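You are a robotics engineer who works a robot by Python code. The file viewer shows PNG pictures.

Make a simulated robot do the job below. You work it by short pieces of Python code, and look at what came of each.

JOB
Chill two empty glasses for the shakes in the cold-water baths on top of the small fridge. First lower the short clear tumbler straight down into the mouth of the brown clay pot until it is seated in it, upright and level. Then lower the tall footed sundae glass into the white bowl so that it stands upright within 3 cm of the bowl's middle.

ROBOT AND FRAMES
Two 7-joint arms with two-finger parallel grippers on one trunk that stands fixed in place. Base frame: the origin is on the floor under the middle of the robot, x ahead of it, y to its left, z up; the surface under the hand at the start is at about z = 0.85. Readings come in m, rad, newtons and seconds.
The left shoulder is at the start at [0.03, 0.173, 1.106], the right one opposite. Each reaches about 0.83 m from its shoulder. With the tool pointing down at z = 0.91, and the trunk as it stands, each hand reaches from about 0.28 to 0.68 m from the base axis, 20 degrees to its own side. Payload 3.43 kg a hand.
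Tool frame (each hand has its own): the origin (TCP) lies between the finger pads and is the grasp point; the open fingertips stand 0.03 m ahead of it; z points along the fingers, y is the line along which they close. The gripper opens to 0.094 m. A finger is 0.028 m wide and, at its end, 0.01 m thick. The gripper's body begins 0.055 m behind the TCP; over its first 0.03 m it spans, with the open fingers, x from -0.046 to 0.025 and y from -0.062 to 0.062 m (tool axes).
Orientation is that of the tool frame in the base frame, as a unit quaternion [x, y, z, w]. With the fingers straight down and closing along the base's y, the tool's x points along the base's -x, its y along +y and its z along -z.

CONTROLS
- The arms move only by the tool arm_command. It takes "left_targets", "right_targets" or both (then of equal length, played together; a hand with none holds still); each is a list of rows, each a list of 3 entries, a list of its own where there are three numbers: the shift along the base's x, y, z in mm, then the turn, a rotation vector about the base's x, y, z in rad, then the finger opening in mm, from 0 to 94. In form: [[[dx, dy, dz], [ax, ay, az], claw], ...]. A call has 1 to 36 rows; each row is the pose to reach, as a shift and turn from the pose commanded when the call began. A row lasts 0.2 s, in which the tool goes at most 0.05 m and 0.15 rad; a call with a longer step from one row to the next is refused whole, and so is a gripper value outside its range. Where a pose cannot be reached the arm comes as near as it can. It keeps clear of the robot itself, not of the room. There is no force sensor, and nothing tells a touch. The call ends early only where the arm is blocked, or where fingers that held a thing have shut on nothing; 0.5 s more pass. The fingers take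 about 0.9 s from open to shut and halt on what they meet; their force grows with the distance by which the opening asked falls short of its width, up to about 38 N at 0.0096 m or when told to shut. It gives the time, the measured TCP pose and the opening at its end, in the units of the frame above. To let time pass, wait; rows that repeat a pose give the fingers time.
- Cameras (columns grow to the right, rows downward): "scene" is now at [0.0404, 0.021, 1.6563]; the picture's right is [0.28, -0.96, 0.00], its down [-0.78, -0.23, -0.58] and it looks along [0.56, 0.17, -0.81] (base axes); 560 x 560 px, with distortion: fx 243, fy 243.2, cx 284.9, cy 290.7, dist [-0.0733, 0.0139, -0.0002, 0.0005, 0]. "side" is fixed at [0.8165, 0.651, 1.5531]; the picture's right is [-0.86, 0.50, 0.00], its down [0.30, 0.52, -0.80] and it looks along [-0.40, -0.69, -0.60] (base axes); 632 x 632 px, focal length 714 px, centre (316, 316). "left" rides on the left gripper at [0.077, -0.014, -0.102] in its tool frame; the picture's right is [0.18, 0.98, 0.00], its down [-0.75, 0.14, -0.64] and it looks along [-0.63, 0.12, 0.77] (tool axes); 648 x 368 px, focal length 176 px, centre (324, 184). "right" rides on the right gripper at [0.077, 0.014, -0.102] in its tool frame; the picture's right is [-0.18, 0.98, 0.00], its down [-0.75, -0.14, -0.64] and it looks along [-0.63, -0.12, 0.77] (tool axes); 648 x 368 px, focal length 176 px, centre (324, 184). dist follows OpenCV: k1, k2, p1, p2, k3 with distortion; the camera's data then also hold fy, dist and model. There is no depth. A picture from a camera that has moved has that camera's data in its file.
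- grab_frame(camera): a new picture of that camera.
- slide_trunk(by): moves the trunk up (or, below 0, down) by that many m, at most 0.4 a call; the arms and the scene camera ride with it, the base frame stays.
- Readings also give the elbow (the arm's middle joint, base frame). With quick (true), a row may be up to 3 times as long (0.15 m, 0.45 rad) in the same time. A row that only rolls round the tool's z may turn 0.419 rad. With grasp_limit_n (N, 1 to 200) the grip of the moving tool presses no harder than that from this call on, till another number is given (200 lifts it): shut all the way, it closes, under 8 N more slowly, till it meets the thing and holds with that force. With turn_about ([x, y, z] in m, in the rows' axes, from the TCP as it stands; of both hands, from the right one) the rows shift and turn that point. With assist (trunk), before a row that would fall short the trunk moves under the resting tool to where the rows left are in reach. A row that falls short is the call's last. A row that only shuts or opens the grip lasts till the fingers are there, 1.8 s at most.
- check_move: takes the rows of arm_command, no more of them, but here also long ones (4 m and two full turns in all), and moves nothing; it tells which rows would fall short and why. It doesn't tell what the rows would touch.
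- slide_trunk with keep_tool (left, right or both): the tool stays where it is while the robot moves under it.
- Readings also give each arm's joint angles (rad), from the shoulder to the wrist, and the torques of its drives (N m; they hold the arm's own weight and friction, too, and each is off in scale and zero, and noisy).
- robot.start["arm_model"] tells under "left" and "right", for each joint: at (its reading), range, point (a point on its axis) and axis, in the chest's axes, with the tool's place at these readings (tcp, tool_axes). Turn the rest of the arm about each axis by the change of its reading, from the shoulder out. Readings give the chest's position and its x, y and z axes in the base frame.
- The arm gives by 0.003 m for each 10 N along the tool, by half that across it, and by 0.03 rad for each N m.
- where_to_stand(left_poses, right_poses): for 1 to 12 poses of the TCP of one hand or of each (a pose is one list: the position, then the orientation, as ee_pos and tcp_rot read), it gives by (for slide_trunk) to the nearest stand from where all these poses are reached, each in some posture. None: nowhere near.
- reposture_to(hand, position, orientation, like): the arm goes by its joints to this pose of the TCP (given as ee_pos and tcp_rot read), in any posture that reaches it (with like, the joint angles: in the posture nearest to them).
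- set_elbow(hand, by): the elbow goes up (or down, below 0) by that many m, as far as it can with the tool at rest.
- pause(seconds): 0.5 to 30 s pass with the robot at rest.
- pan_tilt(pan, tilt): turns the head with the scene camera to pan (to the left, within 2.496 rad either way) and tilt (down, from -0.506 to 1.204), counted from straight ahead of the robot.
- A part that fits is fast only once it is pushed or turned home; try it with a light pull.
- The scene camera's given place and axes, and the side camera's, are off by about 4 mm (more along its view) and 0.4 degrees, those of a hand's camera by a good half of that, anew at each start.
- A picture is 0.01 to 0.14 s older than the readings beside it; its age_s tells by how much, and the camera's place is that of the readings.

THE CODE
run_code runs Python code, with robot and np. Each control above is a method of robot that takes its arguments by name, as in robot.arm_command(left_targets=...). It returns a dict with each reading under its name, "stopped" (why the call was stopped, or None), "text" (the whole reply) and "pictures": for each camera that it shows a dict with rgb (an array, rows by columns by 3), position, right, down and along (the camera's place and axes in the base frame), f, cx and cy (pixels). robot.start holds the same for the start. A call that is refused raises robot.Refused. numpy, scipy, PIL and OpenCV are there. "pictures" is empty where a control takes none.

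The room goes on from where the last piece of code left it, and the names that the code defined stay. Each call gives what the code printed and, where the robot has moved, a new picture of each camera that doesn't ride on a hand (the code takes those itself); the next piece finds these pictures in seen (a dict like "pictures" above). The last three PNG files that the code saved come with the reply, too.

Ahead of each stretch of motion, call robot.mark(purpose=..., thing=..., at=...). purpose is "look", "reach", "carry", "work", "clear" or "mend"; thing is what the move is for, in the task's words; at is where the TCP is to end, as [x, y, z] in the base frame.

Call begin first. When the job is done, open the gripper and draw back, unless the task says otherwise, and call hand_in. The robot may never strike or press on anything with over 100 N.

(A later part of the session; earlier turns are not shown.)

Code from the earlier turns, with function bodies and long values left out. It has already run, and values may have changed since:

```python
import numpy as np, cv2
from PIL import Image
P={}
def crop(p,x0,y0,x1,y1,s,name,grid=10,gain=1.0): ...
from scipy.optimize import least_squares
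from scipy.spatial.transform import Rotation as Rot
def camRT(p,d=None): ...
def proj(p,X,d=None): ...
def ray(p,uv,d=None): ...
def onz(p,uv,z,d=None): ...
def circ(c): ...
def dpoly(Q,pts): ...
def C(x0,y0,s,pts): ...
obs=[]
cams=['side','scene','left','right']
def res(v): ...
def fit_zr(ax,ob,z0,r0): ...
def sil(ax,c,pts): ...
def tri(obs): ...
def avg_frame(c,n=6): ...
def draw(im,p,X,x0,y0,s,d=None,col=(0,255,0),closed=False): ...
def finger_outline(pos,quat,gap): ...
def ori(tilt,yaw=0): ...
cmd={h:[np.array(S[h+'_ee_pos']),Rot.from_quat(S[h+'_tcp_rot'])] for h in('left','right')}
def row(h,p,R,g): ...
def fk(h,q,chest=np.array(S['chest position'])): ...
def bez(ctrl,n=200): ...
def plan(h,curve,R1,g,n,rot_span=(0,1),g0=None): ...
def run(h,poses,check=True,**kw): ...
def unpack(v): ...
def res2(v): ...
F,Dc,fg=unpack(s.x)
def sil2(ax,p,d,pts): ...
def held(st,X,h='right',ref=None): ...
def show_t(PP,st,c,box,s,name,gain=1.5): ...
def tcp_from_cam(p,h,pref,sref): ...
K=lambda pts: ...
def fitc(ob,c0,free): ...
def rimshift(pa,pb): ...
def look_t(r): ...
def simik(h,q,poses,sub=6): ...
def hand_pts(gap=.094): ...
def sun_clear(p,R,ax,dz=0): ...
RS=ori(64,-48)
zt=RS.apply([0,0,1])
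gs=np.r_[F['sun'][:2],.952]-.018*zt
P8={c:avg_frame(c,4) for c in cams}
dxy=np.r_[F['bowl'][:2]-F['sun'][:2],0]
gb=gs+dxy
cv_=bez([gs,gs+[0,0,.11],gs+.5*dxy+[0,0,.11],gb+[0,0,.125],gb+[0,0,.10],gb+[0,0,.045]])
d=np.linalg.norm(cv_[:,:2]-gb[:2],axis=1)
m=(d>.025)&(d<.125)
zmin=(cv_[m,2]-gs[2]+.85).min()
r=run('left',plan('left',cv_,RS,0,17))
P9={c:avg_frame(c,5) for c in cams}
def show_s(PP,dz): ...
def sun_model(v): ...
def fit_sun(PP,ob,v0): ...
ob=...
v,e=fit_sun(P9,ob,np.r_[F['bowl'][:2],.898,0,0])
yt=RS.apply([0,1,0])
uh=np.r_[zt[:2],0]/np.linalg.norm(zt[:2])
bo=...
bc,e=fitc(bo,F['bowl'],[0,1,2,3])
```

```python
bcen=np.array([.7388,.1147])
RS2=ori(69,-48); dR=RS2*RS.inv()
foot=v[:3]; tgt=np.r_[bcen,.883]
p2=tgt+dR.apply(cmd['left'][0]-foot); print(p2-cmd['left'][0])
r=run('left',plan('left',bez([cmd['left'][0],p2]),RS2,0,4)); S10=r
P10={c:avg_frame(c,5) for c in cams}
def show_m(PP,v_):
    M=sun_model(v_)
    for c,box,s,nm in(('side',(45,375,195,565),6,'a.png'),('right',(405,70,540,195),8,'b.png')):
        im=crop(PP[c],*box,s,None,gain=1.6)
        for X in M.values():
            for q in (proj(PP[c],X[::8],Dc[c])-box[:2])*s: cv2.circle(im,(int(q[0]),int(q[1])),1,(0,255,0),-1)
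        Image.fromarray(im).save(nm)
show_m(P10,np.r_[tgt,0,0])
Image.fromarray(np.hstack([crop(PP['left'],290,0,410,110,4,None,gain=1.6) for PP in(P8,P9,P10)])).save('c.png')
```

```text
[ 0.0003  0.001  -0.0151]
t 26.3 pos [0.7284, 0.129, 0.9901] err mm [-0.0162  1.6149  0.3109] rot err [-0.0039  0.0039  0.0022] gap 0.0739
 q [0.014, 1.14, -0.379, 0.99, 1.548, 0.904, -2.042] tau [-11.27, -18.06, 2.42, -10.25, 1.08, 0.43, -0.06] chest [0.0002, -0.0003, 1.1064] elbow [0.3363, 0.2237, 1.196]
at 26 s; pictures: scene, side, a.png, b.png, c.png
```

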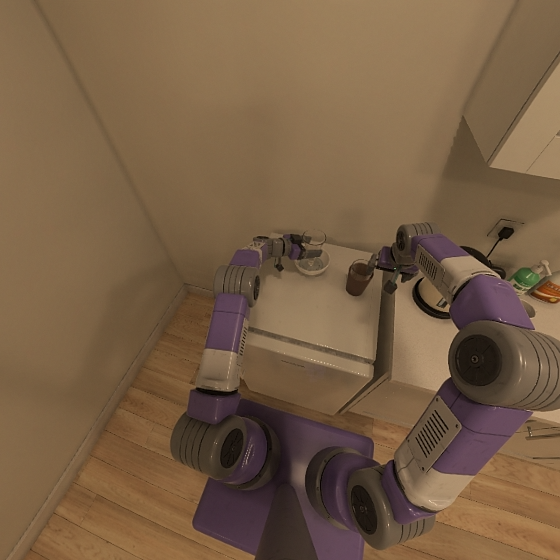

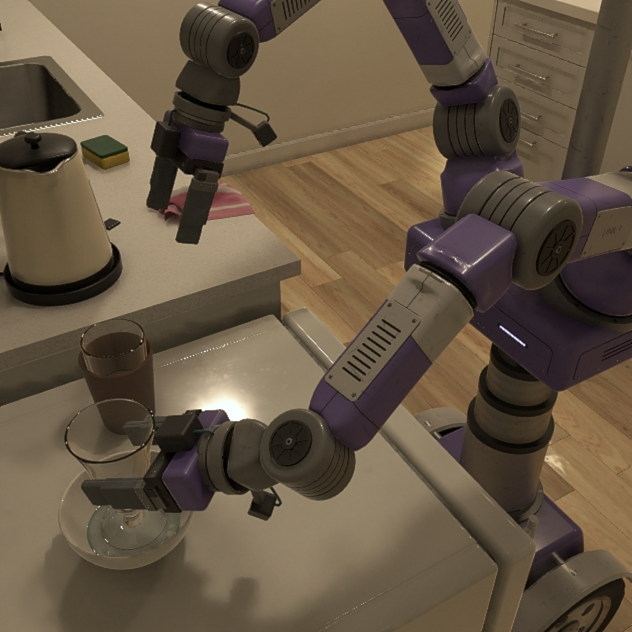

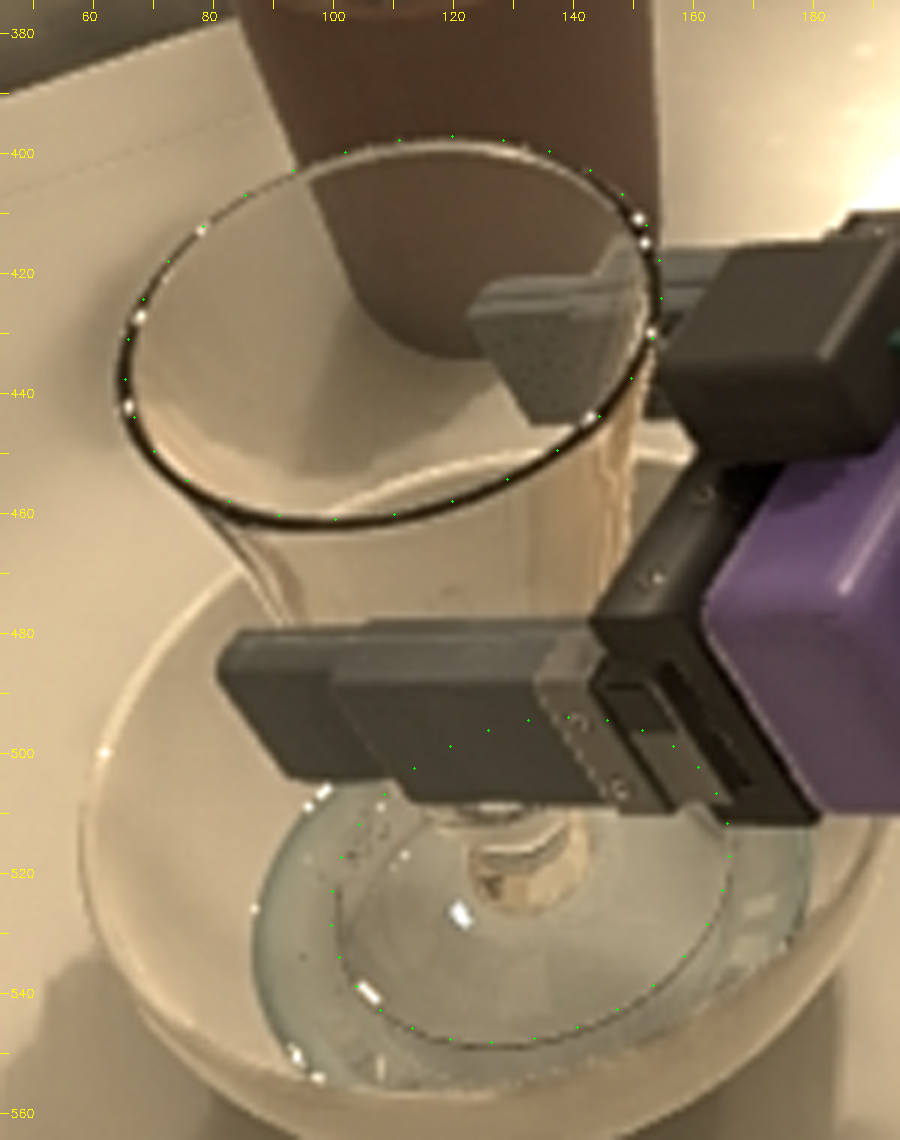

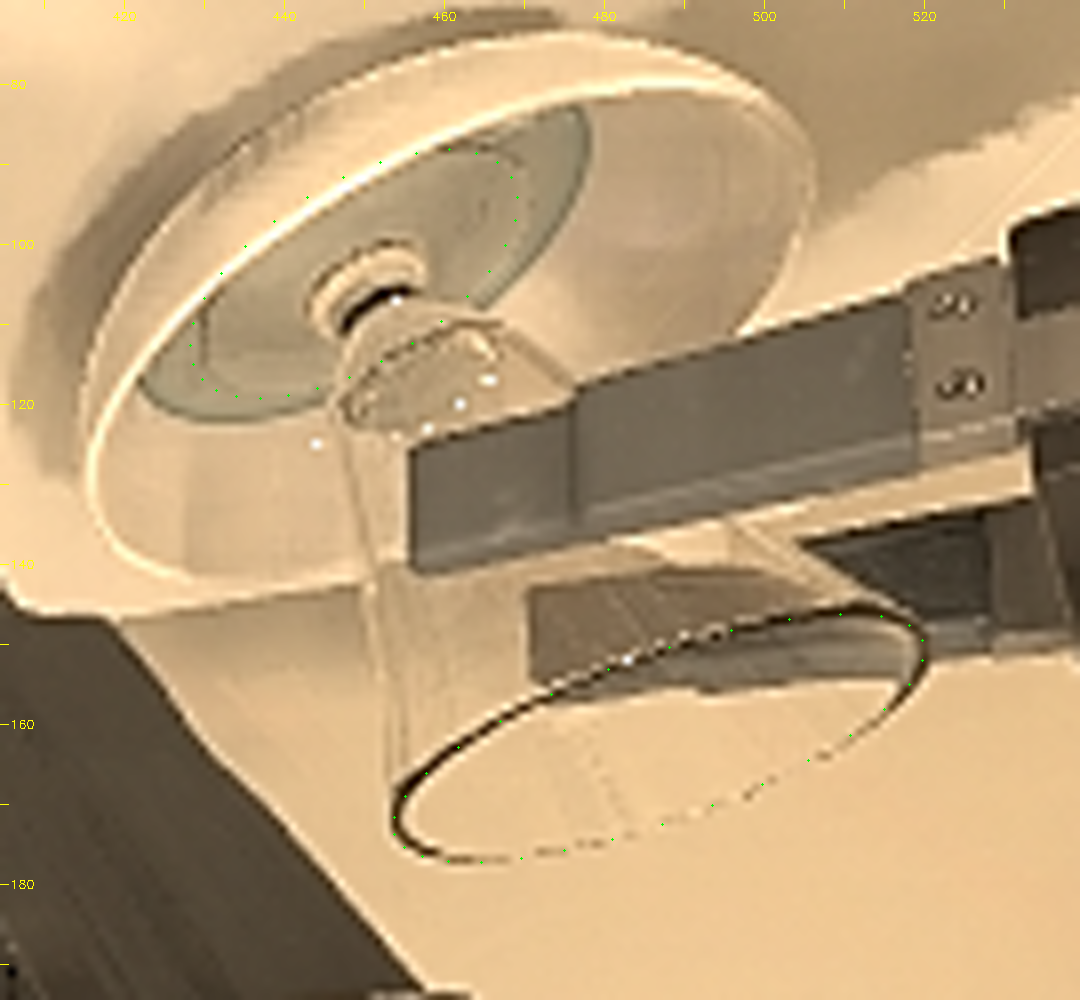

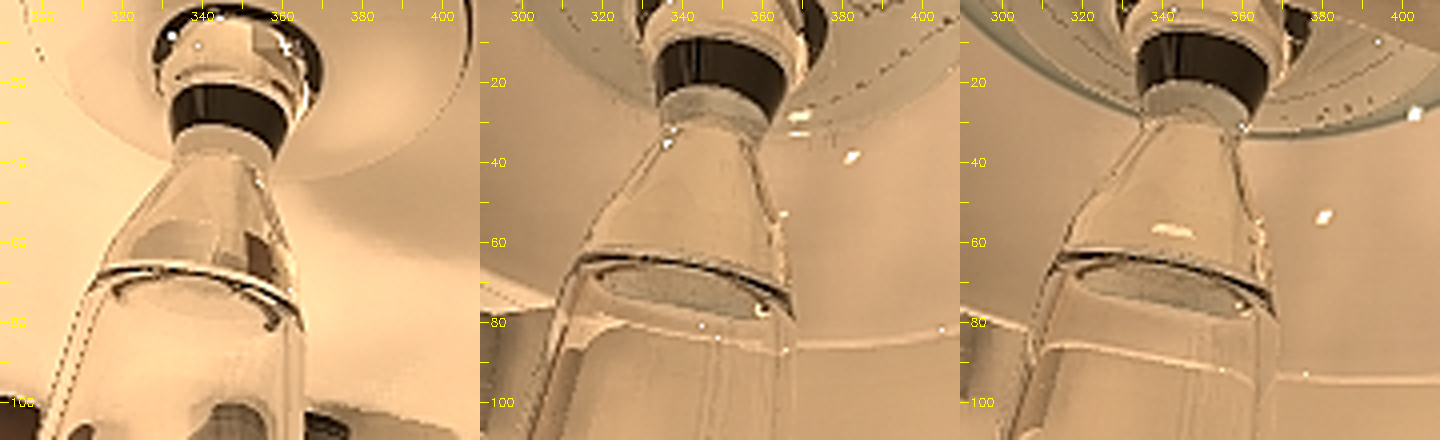

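```python
tau0=np.array(S10['left_joint torques']); pA=cmd['left'][0]+[.0004,-.0007,0]
r=run('left',plan('left',bez([cmd['left'][0],pA-[0,0,.019]]),RS2,0,4))
for dz in (.022,.025,.028,.031):
    dt=np.array(r['left_joint torques'])-tau0; print('dtau',dt)
    if dt[1]>2.0: break
    r=run('left',[(pA-[0,0,dz],RS2,0)],check=False)
print('dtau',np.array(r['left_joint torques'])-tau0)
S11=r; P11={c:avg_frame(c,5) for c in cams}
show_m(P11,np.r_[bcen,.883+r['left_ee_pos'][2]-pA[2],0,0])
Image.fromarray(np.hstack([crop(PP['left'],290,0,410,110,4,None,gain=1.6) for PP in(P9,P10,P11)])).save('c.png')
```

```text
t 27.4 pos [0.7291, 0.1267, 0.972] err mm [0.2838 0.0149 1.2109] rot err [-0.0052 -0.0003  0.005 ] gap 0.0739
 q [0.033, 1.178, -0.363, 0.967, 1.559, 0.902, -2.07] tau [-8.58, -16.34, 1.42, -9.25, 0.79, 0.07, -0.1] chest [-0.0003, -0.0007, 1.1065] elbow [0.3404, 0.226, 1.1853]
dtau [ 2.69  1.72 -1.    1.   -0.29 -0.36 -0.04]
t 27.9 pos [0.7288, 0.1266, 0.9719] err mm [-0.0162 -0.0851  4.1109] rot err [-0.0073 -0.0037  0.0016] gap 0.0739
 q [0.035, 1.18, -0.36, 0.965, 1.564, 0.901, -2.075] tau [-7.63, -13.89, 0.37, -5.9, 0.24, -0.39, -0.15] chest [-0.0, -0.0005, 1.1062] elbow [0.3402, 0.2271, 1.182]
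dtau [ 3.64  4.17 -2.05  4.35 -0.84 -0.82 -0.09]
dtau [ 3.64  4.17 -2.05  4.35 -0.84 -0.82 -0.09]
at 28 s; pictures: scene, side, a.png, b.png, c.png
```

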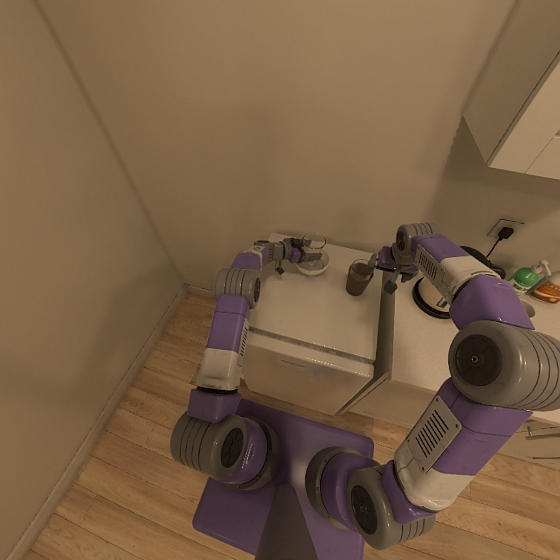

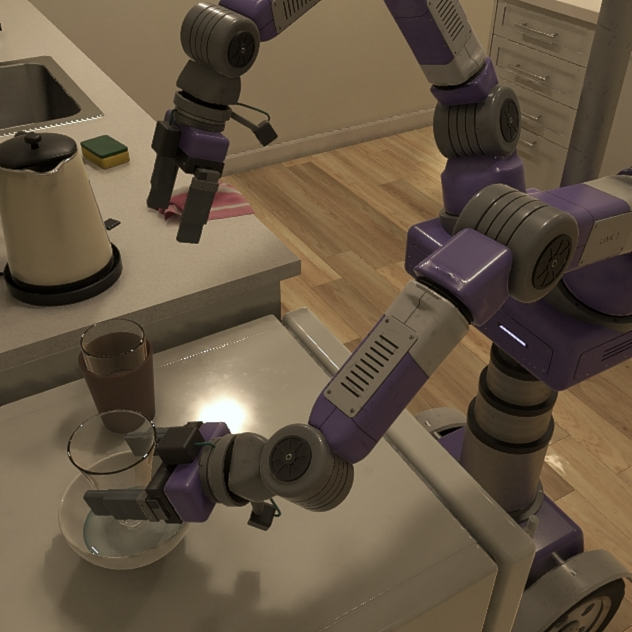

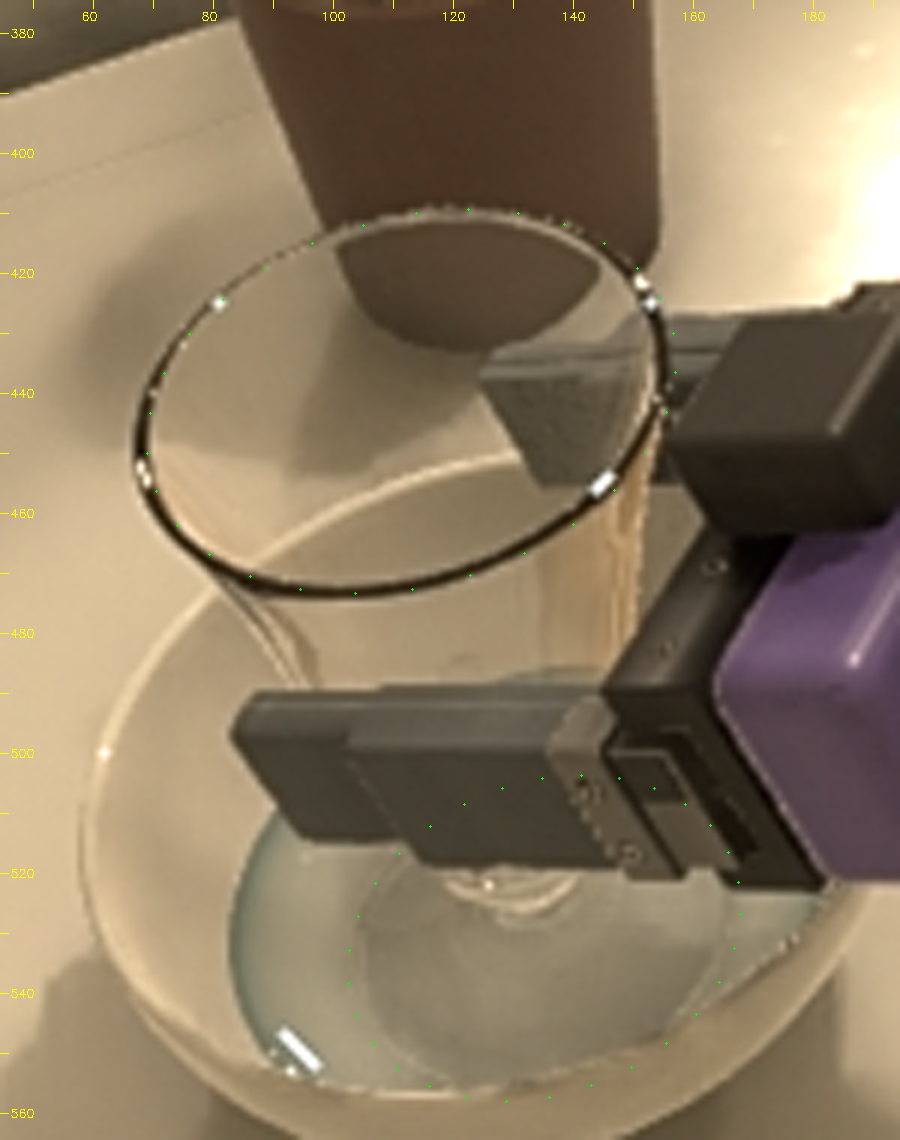

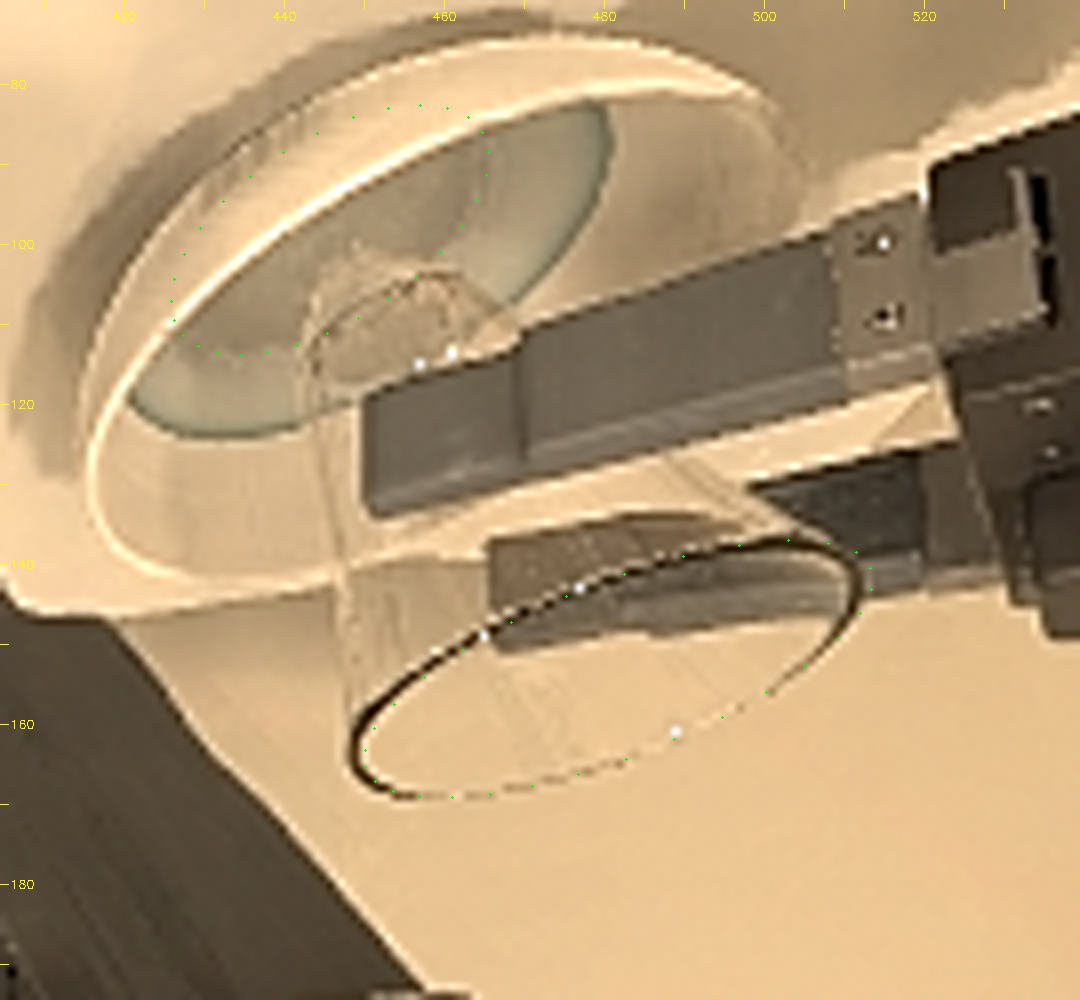

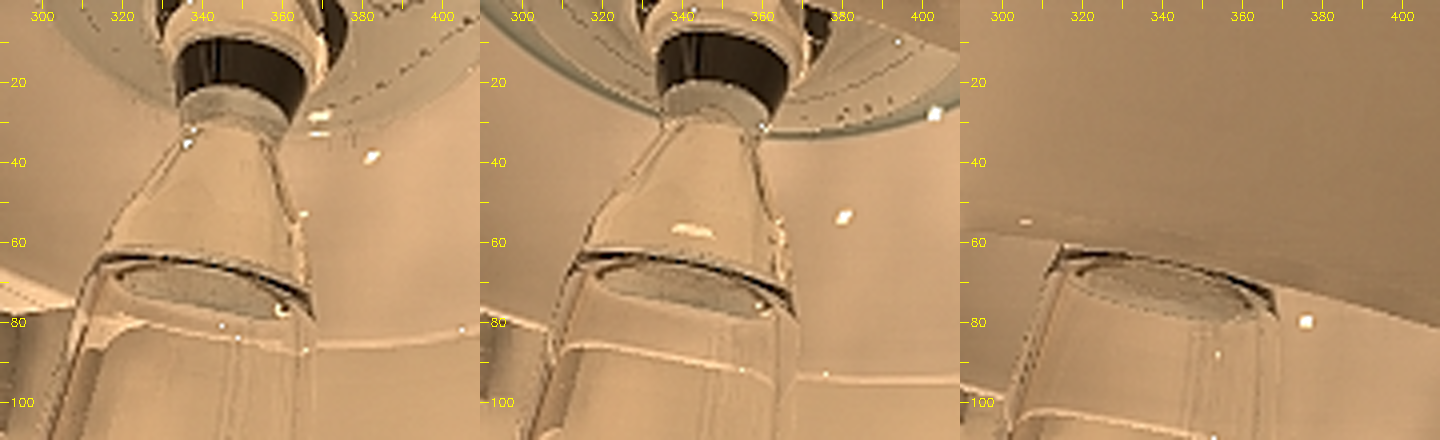

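```python
zt2=RS2.apply([0,0,1]); p0=cmd['left'][0]+[0,0,.003]; pe=p0-.14*zt2+[0,0,.02]
ps=[(p0,RS2,0),(p0,RS2,94)]+plan('left',bez([p0,p0-.085*zt2,pe]),RS2,94,8)
print(np.round([sun_clear(p,R,bcen,.012)[0] for p,R,_ in ps],3))
robot.mark(purpose='clear',thing='tall footed sundae glass',at=pe.tolist())
r=run('left',ps); S12=r
P12={c:avg_frame(c,5) for c in cams}
crop(P12['side'],45,385,205,580,6,'a.png',gain=1.6)
crop(P12['right'],320,55,530,185,6,'b.png',gain=1.5)
crop(P12['scene'],285,220,380,300,10,'c.png',gain=1.5)
```

```text
[0.009 0.009 0.009 0.009 0.013 0.026 0.044 0.063 0.077 0.082]
t 30.6 pos [0.6423, 0.2232, 1.0412] err mm [ 0.94   -0.615   0.2394] rot err [-0.0012 -0.0021  0.0055] gap 0.0938
 q [0.086, 0.796, -0.429, 1.405, 1.492, 1.052, -2.204] tau [-8.3, -13.74, 1.29, -8.29, 0.58, 0.35, -0.01] chest [-0.0, 0.0, 1.1061] elbow [0.2796, 0.2783, 1.284]
at 31 s; pictures: scene, side, a.png, b.png, c.png
```

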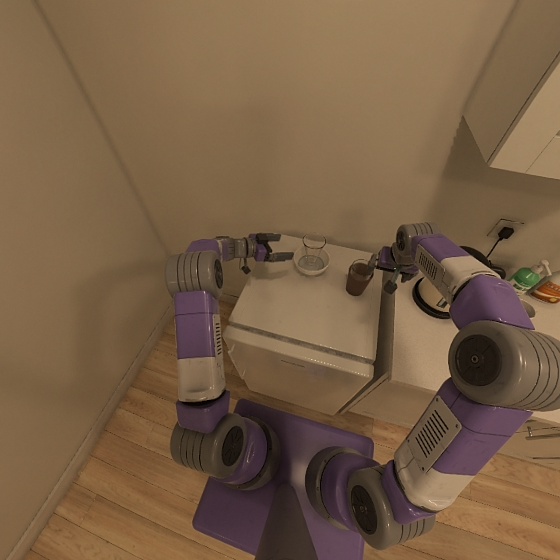

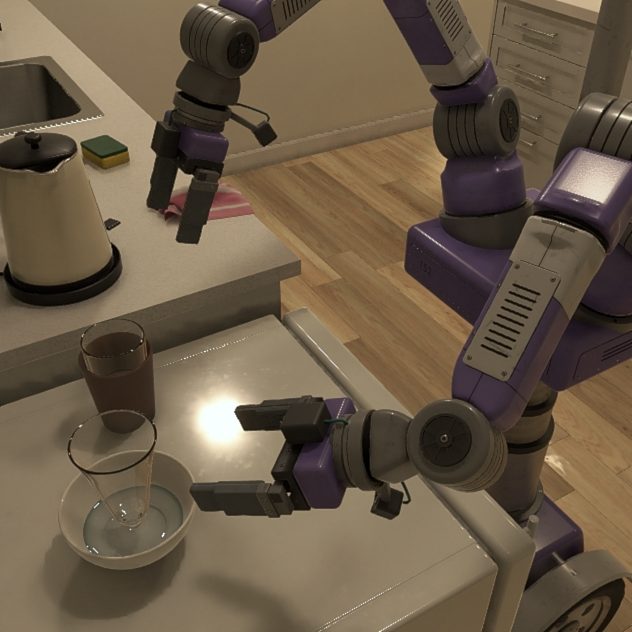

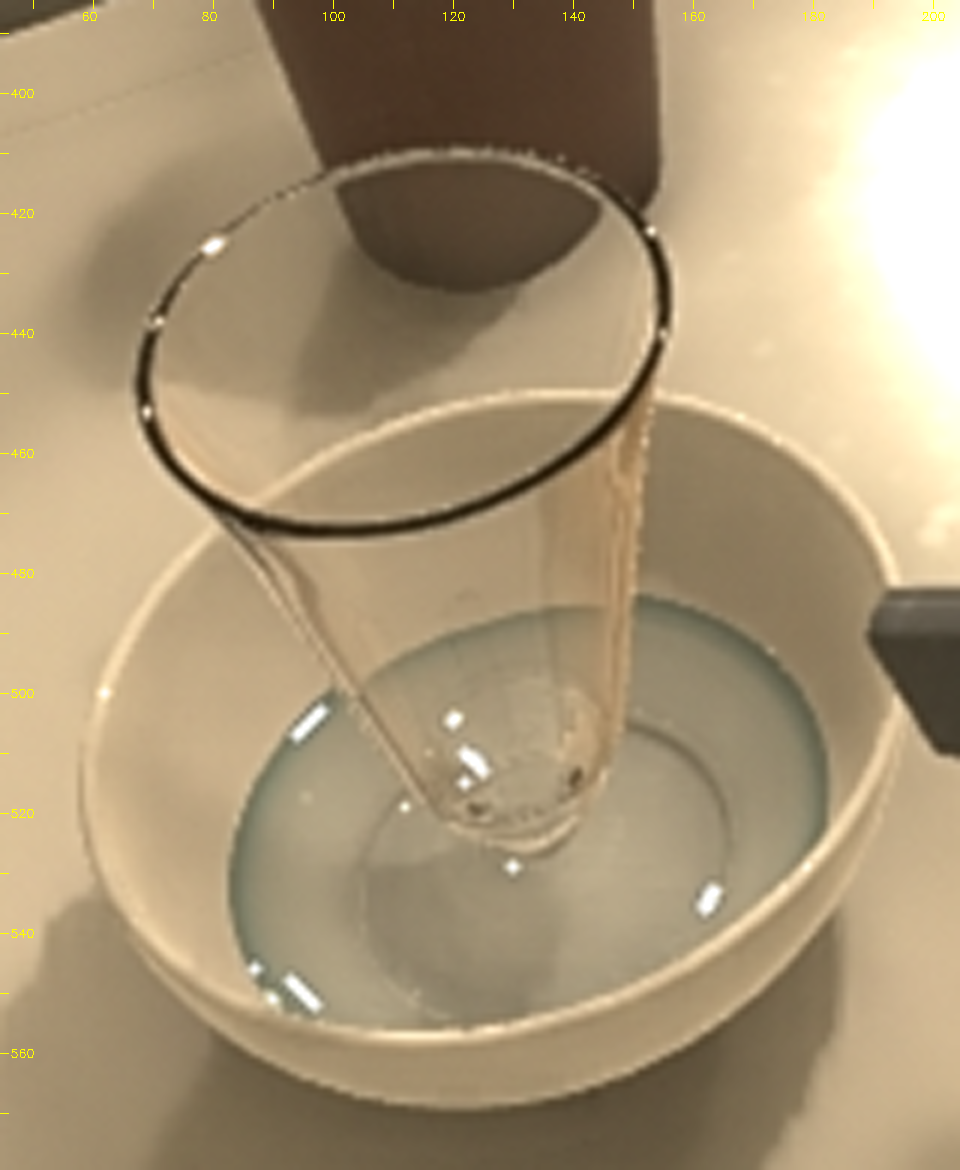

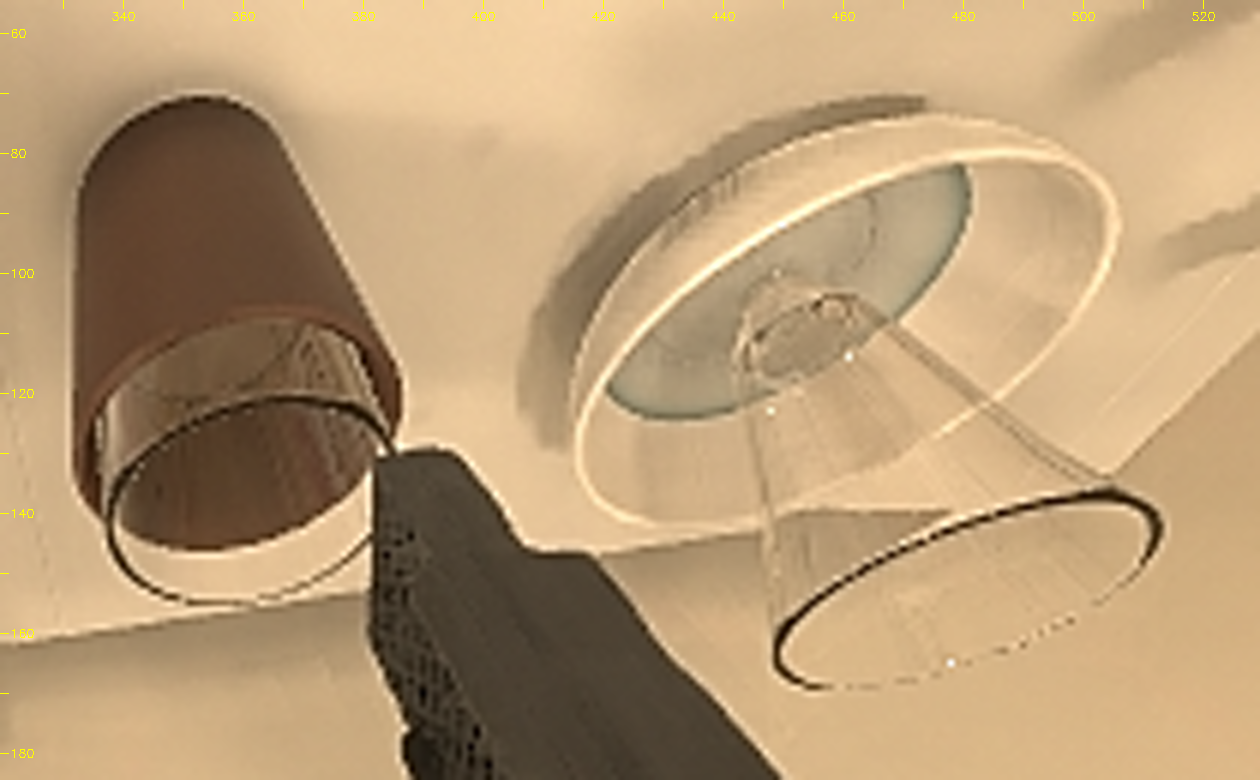

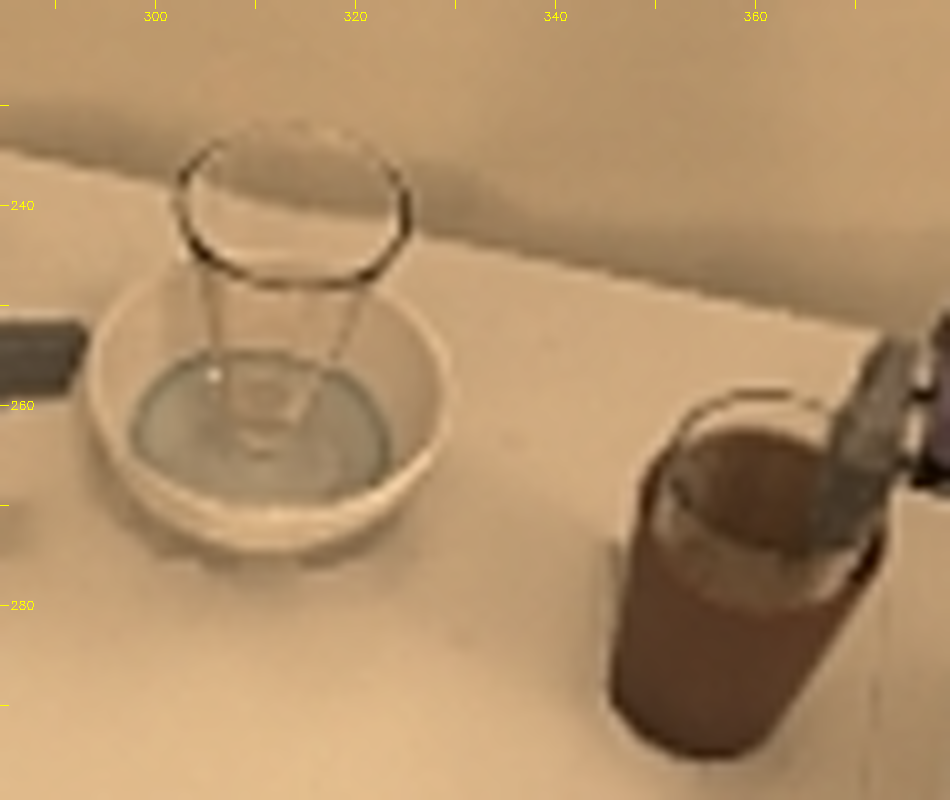

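```python
ob=[('side','rim',C(45,385,6,[(144,385),(156,320),(213,244),(320,178),(450,152),(570,170),(650,232),(663,335),(610,425),(500,493),(350,531),(240,518),(170,465)])),
('right','rim',C(320,55,6,[(778,655),(815,600),(900,550),(1000,512),(1100,494),(1157,525),(1125,580),(1040,632),(950,663),(815,687)])),
('scene','rim',C(285,220,10,[(180,195),(215,145),(360,140),(407,210),(370,272),(300,286),(205,255)]))]
v,e=fit_sun(P12,ob,np.r_[bcen,.865,0,0]); print(v,e,'tilt',np.degrees(np.linalg.norm(v[3:])),'foot offset mm',1000*np.linalg.norm(v[:2]-bcen))
c,e=fitc([(P12[c],Dc[c],p) for c,_,p in ob],[*bcen,1.014,.0438],[0,1,2]); print(c,e,'rim offset mm',1000*np.linalg.norm(c[:2]-bcen))
```

```text
[0.7388 0.1156 0.8648 0.0129 0.0062] 0.36766770261672793 tilt 0.8182847044715887 foot offset mm 0.8703137655785594
[0.7397 0.1137 1.0141 0.0438] 0.42 rim offset mm 1.353986170922208
at 31 s; pictures: none, as the robot has not moved
```

Request:
hand_in()

```text
Handed in.
```

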